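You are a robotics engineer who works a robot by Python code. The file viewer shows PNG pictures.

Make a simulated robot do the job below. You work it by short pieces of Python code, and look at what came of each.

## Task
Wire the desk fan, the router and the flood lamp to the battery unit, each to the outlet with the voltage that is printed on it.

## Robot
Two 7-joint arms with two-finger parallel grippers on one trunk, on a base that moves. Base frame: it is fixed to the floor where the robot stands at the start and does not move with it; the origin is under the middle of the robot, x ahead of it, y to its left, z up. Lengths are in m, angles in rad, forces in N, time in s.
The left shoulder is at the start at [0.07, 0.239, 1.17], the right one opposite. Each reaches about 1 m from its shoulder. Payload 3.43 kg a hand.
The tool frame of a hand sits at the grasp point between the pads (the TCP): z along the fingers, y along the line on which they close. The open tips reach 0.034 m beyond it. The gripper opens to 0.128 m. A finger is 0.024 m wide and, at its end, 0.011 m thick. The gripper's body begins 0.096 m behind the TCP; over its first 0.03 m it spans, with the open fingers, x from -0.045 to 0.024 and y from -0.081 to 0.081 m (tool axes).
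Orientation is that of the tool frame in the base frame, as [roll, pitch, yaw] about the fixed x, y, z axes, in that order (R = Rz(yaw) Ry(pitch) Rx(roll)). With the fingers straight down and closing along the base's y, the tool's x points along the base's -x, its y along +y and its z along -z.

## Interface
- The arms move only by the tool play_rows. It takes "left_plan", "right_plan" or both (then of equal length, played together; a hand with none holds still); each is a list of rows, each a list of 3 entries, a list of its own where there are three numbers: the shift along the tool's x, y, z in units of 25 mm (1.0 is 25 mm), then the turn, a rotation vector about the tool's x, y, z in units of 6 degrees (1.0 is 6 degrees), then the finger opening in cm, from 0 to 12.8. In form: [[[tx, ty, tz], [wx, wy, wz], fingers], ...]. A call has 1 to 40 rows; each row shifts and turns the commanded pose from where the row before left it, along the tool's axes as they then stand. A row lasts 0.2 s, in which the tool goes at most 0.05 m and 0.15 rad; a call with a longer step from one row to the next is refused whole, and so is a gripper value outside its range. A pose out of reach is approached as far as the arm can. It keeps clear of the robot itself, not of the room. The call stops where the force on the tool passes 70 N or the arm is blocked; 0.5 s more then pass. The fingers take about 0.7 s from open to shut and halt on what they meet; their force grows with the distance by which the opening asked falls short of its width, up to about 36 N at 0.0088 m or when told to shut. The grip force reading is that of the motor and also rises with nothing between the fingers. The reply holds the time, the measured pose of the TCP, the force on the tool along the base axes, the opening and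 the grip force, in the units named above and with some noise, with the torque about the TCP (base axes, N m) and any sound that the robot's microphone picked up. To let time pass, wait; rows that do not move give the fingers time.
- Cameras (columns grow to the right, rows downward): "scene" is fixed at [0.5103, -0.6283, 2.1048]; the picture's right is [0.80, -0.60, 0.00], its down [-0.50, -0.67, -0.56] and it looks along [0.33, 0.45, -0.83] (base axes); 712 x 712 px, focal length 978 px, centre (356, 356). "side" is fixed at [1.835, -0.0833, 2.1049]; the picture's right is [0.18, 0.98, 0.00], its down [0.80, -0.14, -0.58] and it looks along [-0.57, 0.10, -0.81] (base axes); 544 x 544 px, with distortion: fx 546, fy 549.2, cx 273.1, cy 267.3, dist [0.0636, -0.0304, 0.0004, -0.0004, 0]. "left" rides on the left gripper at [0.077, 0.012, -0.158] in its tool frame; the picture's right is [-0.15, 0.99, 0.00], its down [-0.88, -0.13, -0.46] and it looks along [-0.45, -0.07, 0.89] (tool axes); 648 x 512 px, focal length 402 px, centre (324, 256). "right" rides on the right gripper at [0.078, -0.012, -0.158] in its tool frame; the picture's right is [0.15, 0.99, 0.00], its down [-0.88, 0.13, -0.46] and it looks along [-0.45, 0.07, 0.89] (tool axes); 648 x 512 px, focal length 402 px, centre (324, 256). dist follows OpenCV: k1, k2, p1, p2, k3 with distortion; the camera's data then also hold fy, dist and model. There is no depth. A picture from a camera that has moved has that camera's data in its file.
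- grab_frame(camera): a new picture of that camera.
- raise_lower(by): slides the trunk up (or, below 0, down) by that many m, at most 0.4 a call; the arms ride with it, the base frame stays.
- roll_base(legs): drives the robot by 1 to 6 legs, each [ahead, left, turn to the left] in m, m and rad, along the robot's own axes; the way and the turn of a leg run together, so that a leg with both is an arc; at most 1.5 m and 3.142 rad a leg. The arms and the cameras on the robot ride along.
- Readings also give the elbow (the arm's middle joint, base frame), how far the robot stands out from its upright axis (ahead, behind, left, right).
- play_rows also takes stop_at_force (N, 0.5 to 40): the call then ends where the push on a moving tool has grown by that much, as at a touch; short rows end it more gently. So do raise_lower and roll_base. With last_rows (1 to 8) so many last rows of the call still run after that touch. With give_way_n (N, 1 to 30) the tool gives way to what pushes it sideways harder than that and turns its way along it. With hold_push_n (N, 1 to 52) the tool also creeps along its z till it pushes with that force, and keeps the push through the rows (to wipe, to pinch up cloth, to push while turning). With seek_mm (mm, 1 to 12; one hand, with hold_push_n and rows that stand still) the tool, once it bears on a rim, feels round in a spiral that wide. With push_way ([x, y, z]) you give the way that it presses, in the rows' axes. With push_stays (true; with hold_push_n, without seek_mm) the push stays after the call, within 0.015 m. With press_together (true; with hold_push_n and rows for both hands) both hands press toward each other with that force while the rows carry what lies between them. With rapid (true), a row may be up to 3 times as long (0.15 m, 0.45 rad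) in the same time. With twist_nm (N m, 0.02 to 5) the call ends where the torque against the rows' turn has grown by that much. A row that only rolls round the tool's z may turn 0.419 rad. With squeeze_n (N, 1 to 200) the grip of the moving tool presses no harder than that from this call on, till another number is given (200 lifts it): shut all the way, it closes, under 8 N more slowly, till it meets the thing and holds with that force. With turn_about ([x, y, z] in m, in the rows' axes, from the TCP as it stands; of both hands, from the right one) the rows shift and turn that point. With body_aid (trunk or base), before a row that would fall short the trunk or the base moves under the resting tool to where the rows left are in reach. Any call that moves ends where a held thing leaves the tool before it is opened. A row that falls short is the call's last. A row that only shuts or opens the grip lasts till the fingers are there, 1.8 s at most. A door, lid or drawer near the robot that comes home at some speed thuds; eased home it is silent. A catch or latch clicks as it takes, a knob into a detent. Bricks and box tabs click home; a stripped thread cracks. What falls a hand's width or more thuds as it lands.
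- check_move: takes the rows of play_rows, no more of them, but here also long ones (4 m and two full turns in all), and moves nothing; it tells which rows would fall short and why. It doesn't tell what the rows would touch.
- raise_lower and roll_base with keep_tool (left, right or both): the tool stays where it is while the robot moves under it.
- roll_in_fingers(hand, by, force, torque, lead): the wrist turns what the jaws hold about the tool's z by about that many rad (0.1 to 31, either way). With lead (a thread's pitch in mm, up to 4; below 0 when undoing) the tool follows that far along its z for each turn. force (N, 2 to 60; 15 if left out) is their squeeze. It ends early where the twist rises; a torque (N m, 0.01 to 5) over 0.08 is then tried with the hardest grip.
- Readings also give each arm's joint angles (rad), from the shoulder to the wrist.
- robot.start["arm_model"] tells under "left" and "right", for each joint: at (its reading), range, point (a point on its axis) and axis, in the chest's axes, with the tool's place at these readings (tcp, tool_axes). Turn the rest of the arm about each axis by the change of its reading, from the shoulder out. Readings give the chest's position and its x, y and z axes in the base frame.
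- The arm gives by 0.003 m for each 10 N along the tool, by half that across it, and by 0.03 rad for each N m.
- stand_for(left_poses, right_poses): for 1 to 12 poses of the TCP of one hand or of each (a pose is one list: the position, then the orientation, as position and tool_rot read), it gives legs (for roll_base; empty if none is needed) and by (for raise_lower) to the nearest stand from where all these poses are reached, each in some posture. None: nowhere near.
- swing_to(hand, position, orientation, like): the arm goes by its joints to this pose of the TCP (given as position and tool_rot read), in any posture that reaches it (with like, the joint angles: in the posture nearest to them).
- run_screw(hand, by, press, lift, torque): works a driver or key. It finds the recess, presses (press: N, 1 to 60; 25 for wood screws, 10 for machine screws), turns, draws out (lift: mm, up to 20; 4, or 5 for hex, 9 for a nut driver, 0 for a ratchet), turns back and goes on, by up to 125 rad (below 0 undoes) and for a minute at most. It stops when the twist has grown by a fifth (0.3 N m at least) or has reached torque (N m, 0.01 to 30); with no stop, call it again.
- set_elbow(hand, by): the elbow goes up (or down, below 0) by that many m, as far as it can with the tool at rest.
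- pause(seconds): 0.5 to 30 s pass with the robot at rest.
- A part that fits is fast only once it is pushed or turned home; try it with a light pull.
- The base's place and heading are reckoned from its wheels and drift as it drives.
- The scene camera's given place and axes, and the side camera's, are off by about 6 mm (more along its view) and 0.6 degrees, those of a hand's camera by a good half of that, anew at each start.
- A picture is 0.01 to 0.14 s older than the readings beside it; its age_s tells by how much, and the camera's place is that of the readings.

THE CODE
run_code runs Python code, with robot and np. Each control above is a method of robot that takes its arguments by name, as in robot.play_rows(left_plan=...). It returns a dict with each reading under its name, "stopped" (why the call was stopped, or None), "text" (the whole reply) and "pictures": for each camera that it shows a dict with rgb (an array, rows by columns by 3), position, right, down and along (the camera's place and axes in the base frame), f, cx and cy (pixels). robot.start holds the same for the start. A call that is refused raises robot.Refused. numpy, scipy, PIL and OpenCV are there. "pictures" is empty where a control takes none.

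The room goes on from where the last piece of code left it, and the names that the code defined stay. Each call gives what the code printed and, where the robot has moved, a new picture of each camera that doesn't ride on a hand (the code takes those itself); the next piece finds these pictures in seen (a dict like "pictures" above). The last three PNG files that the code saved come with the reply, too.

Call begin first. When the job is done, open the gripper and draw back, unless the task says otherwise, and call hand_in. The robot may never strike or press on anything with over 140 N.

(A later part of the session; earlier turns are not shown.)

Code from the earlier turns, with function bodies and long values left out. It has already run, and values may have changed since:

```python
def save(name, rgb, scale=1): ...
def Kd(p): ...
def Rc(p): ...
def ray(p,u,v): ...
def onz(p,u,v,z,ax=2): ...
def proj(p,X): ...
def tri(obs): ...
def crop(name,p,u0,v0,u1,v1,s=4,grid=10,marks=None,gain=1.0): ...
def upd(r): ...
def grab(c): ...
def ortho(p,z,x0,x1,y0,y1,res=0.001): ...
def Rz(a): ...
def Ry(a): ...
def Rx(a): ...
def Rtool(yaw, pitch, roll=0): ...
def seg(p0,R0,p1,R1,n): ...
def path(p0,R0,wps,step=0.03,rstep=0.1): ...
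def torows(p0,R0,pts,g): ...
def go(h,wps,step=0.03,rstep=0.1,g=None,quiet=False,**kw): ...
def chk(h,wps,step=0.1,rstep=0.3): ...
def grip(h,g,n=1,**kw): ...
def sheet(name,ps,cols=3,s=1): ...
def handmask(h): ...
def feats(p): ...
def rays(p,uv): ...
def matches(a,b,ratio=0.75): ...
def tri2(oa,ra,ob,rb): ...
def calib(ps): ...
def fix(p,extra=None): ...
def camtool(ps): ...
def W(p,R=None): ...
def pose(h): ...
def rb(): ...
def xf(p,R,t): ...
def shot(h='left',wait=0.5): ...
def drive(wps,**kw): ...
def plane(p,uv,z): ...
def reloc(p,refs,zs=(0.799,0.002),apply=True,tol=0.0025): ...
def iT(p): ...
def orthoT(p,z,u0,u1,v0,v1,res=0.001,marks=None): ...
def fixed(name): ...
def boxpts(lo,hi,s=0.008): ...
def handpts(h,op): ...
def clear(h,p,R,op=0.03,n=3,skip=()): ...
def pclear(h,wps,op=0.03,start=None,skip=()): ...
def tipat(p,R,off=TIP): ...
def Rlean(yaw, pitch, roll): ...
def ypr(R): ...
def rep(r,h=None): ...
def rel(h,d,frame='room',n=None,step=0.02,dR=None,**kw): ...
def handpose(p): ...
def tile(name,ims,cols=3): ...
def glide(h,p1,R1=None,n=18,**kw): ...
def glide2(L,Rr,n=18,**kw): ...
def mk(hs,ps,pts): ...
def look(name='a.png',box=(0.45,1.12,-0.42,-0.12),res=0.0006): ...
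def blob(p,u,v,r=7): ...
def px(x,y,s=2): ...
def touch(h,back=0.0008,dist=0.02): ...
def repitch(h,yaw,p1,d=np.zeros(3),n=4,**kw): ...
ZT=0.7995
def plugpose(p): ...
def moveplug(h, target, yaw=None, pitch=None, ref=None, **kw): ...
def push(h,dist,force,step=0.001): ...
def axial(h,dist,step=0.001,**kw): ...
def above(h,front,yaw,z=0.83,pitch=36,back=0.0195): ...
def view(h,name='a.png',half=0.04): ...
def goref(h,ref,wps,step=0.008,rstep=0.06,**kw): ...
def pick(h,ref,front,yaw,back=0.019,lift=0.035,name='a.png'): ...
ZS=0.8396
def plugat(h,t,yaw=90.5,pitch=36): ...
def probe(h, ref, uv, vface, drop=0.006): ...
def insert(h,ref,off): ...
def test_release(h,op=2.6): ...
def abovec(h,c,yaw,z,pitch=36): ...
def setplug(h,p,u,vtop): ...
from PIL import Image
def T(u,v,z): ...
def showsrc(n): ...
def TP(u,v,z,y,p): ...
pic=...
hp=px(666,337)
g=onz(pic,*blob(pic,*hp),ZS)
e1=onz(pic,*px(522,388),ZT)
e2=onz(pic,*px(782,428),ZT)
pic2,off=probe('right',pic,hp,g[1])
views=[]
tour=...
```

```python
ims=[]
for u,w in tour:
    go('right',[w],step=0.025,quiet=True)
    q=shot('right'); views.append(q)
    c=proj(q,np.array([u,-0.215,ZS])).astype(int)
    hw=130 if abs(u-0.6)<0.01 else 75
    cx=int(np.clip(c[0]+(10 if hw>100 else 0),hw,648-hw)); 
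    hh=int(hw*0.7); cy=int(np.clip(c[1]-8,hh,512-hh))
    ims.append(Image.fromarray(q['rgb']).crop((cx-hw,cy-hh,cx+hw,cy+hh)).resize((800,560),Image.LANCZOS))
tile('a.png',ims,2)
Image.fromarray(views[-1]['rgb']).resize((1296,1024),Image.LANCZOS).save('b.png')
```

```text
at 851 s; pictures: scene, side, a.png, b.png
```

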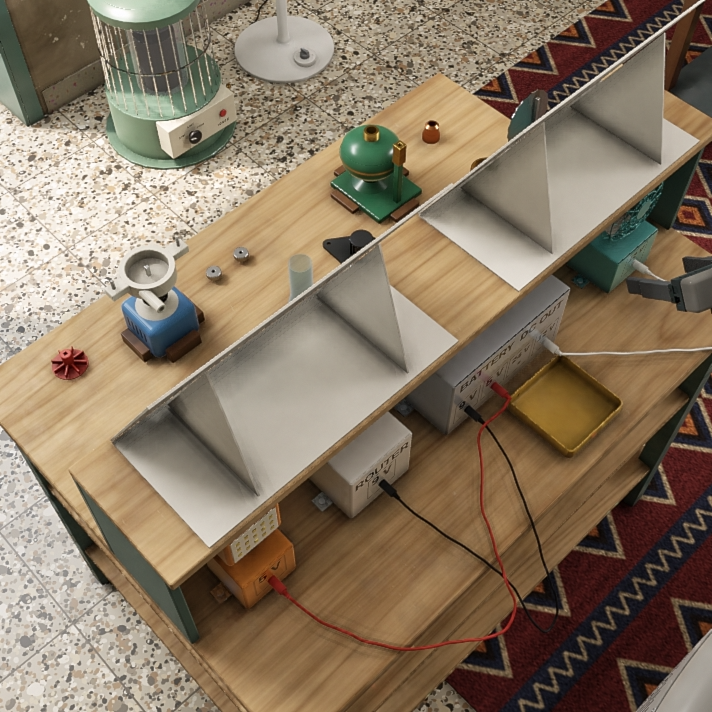

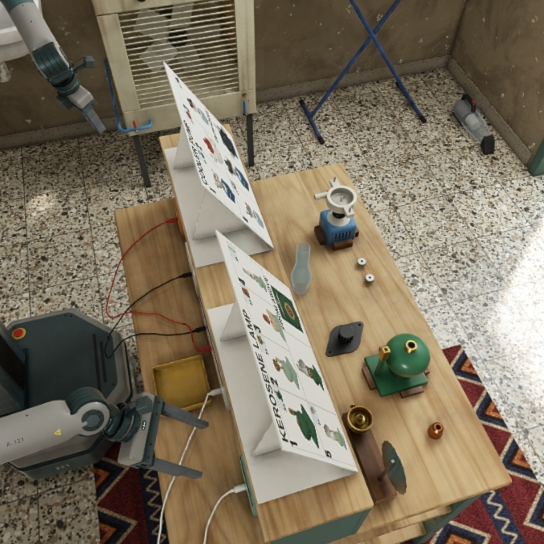

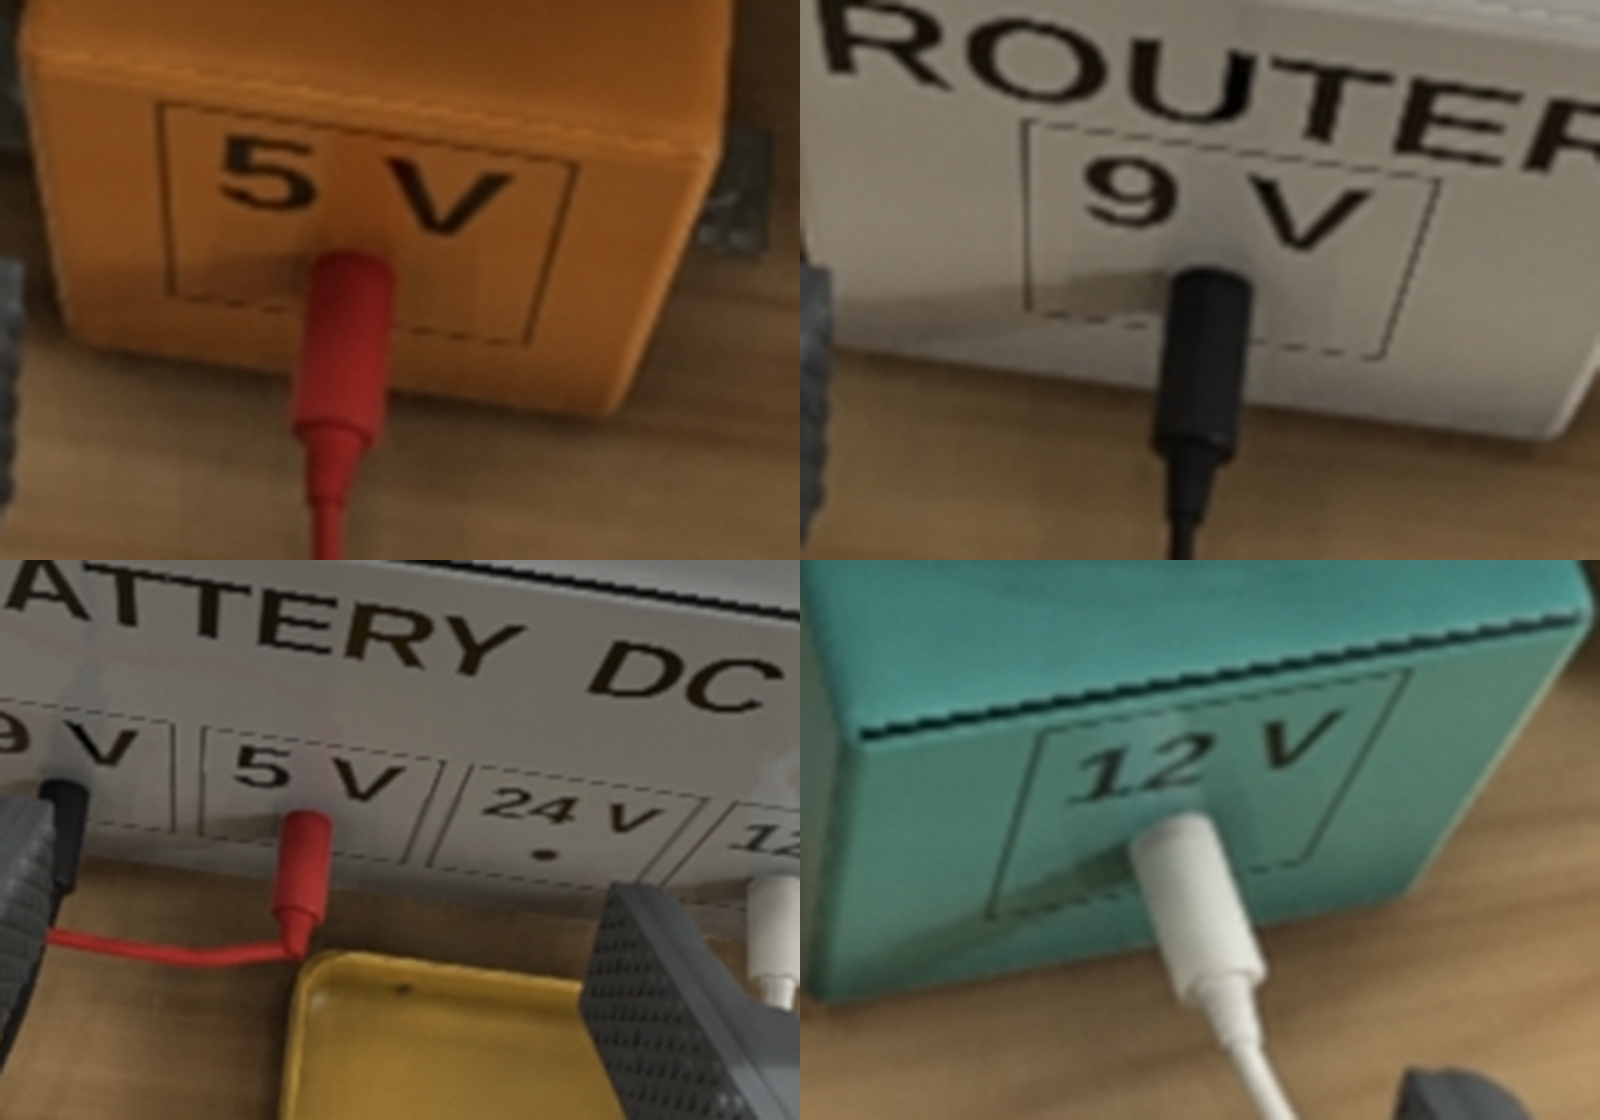

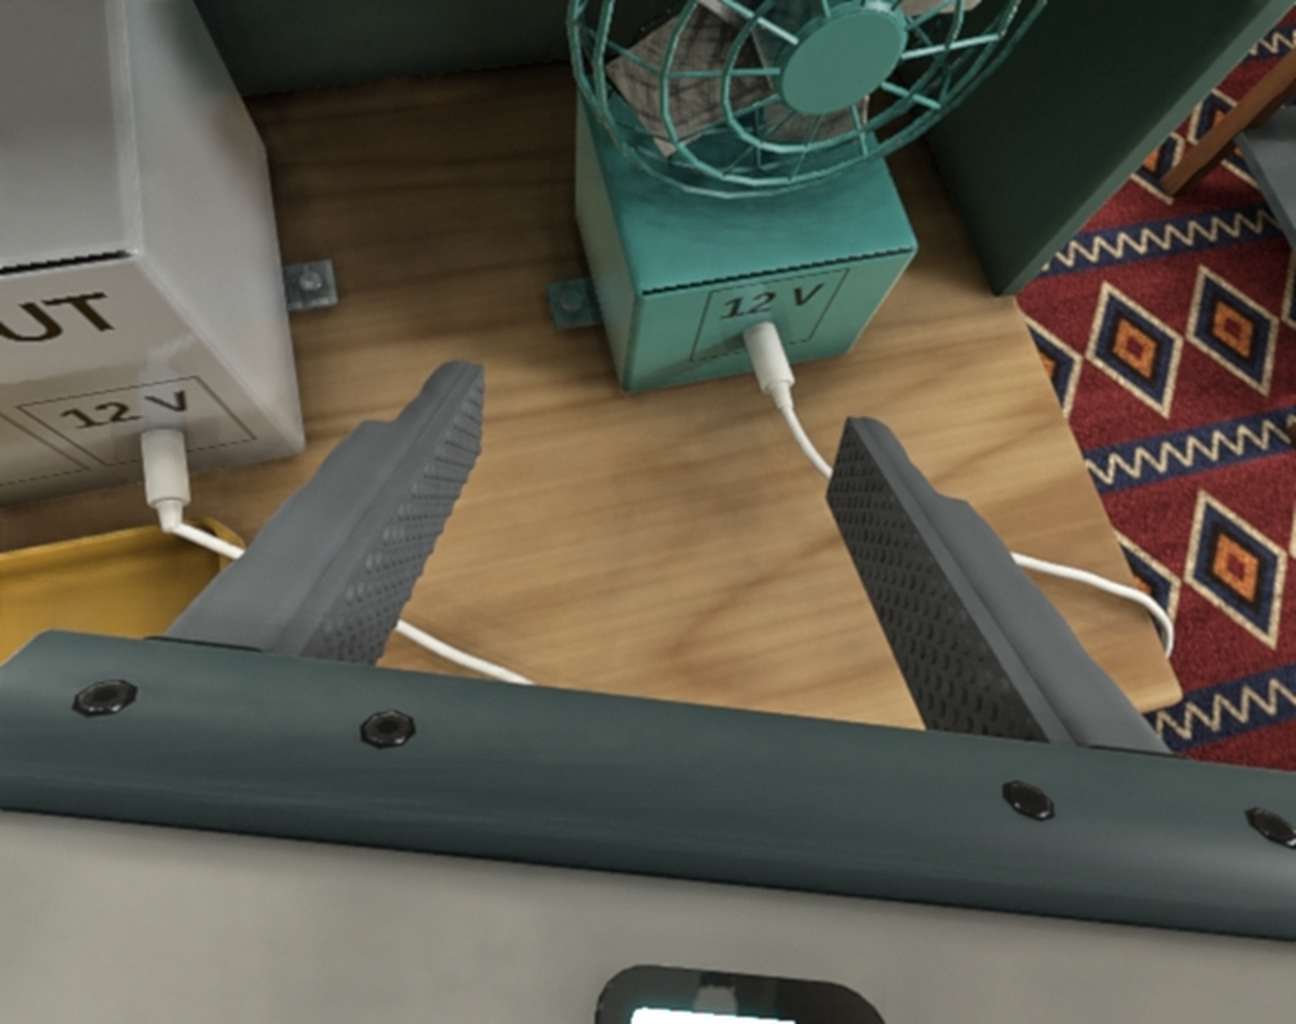

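```python
wr=[TP(0.84,-0.40,1.08,75,60)]
wl=[TP(-0.20,-0.43,1.08,115,75)]
pclear('right',wr,0.09); a_=chk('right',wr); pclear('left',wl,0.09); b_=chk('left',wl)
if 'every row' in a_['text']: go('right',wr,step=0.02)
if 'every row' in b_['text']: go('left',wl,step=0.02,g=9.0)
else: grip('left',9.0)
print(robot.pause(seconds=3)['text'])
n1=robot.grab_frame(camera='scene'); n2=robot.grab_frame(camera='side')
s0=robot.start['pictures']
tile('a.png',[Image.fromarray(s0['scene']['rgb']),Image.fromarray(n1['pictures']['scene']['rgb'])],2)
tile('b.png',[Image.fromarray(s0['side']['rgb']).resize((816,816),Image.LANCZOS),Image.fromarray(n2['pictures']['side']['rgb']).resize((816,816),Image.LANCZOS)],2)
```

```text
0 [ 0.8362 -0.414   1.1051] min (0.075, 'finger', 'fan') end [(0.176, 'finger', 'shelf'), (0.183, 'finger', 'card0')]
2 rows: every row is in reach
0 [-0.1968 -0.4368  1.108 ] min (0.189, 'finger', 'shelf') end [(0.25, 'finger', 'shelf'), (0.253, 'finger', 'side1')]
2 rows: left hand would fall short: row 1, 2 (row 1: joint 4 at its end (1 is at the shoulder); short by 0.009 m and 0.0 rad; the last pose is in reach with the trunk moved by -0.3 m; with body_aid the robot looks for a place from which the rows are in reach)
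right tcp [ 0.8346 -0.4163  1.105 ] tip [ 0.8386 -0.4022  1.08  ] ypr [74.9 59.7  0.4] F [-0.5  0.2 -0.1] T [ 0.01 -0.03  0.01] open 0.0906 gf 0.0 elb [ 0.83 -0.87  1.28]
  t 853.9 stopped None []
left tcp [-0.1656 -0.3773  1.0092] tip [-0.1696 -0.3709  0.9812] ypr [120.2  75.   -0.6] F [-0.  -1.2 -0.3] T [-0.02  0.02  0.  ] open 0.0897 gf 0.1 elb [-0.42 -0.54  1.38]
  t 855.0 stopped None []
time_s: 858.0
left_position: [0.4958, -0.4095, 1.0092]
left_tool_rot: [-3.131, -0.261, 2.136]
left_ft_force: [0.4, 0.8, 0.2]
left_mean force: [-0.02, -0.12, -0.02]
left_ft_torque: [0.04, 0.01, 0.0]
left_opening: 0.0897
left_grasp_force: 0.1
left_joint angles: [1.393, 1.243, -2.046, 2.405, -2.375, 1.286, 1.904]
left_elbow: [0.2447, -0.5854, 1.3768]
right_position: [1.497, -0.4067, 1.1046]
right_tool_rot: [3.136, -0.528, 1.352]
right_ft_force: [0.2, 0.4, 0.5]
right_mean force: [-0.16, 0.04, 0.07]
right_ft_torque: [0.01, -0.01, -0.02]
right_opening: 0.0906
right_grasp_force: 0.1
right_joint angles: [-0.908, 1.016, 0.897, 2.206, 1.025, -1.218, -2.693]
right_elbow: [1.508, -0.8593, 1.2771]
trunk travel left (down, up): [-0.899, 0.041]
robot x, y, heading: [0.8903, -0.7972, 1.597]
stands out: [0.452, 0.299, 0.711, 0.693]
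chest position: [0.8889, -0.795, 1.4193]
chest axes: [[-0.027, 0.9996, -0.0016], [-0.9996, -0.027, 0.0004], [0.0004, 0.0016, 1.0]]
at 858 s; pictures: scene, side, a.png, b.png
```

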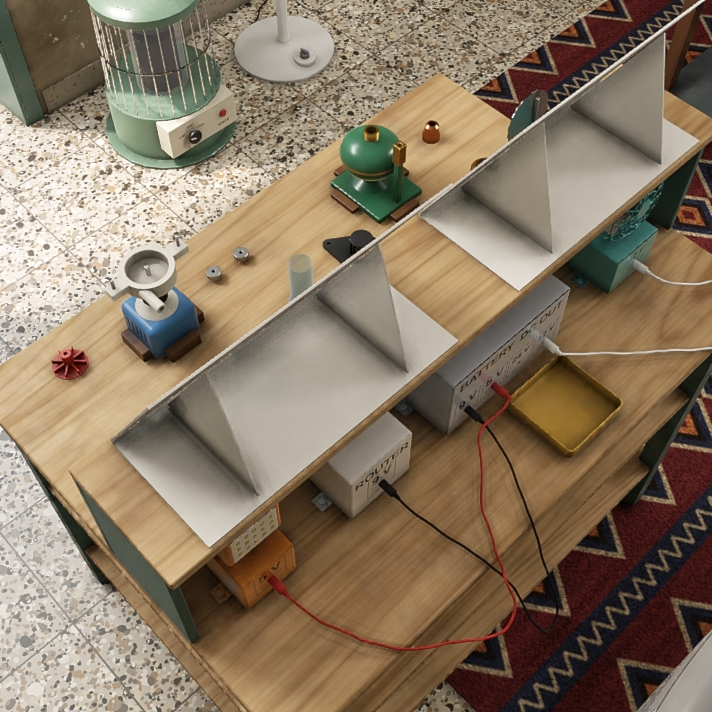

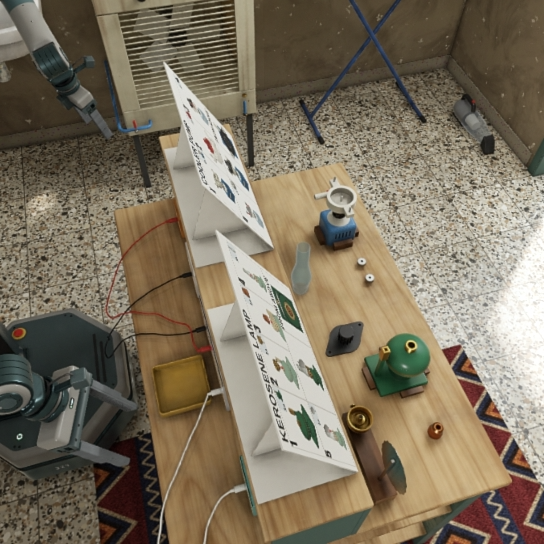

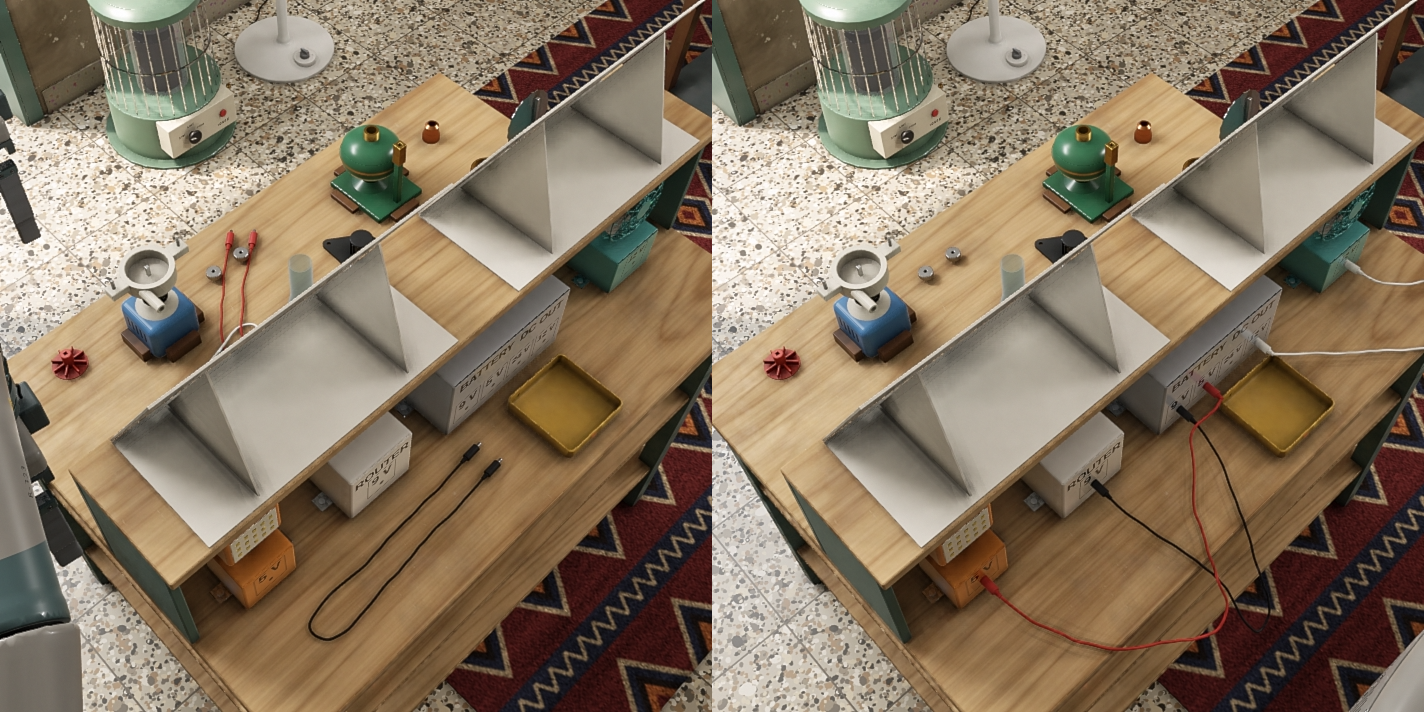

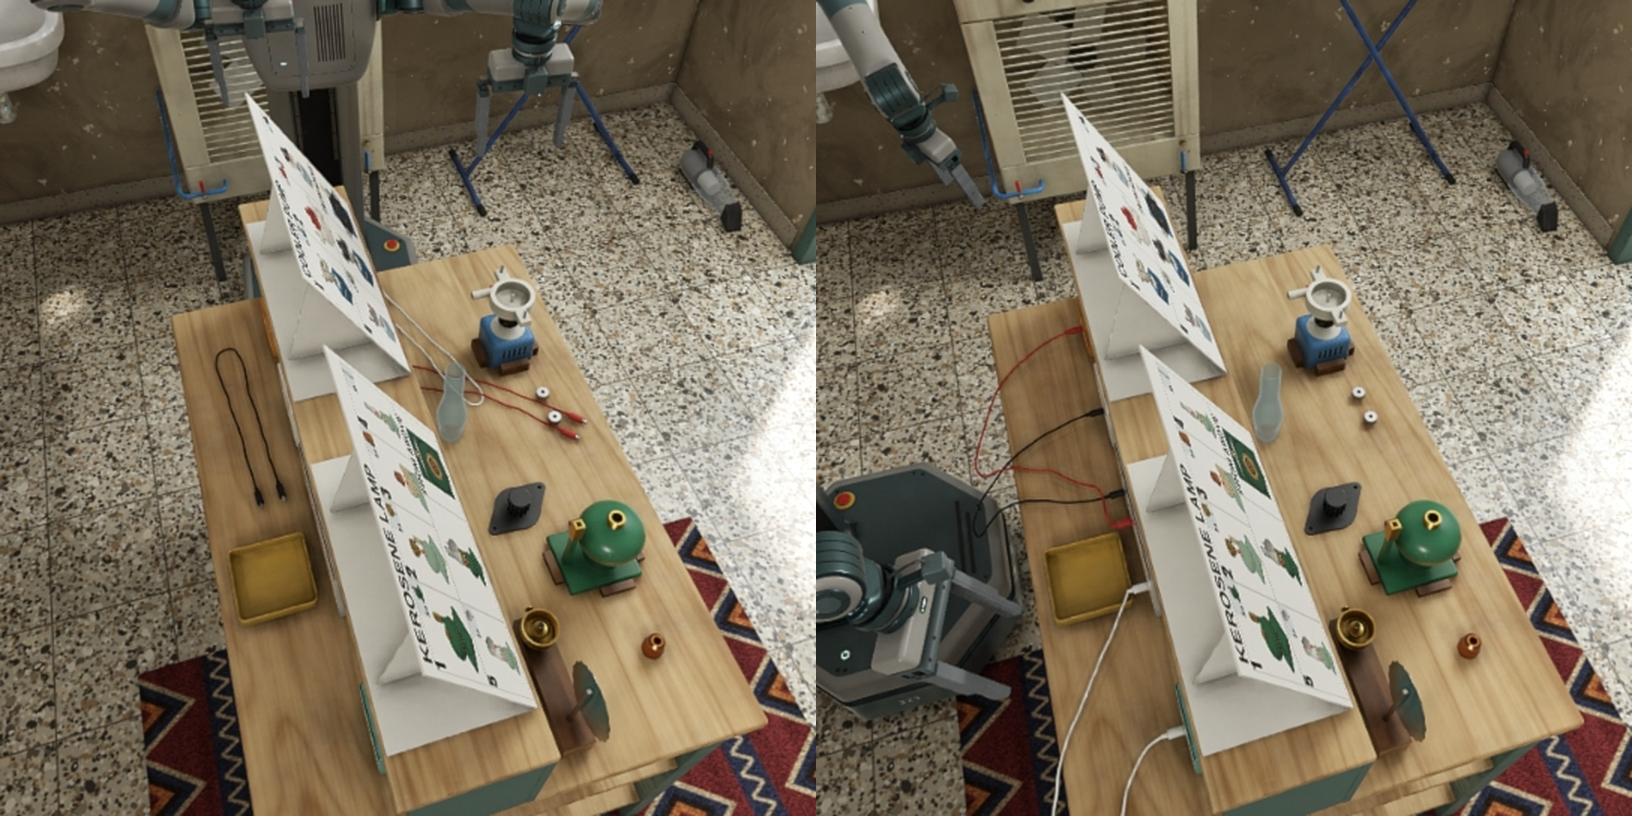

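Request:
hand_in()

```text
Handed in.
```

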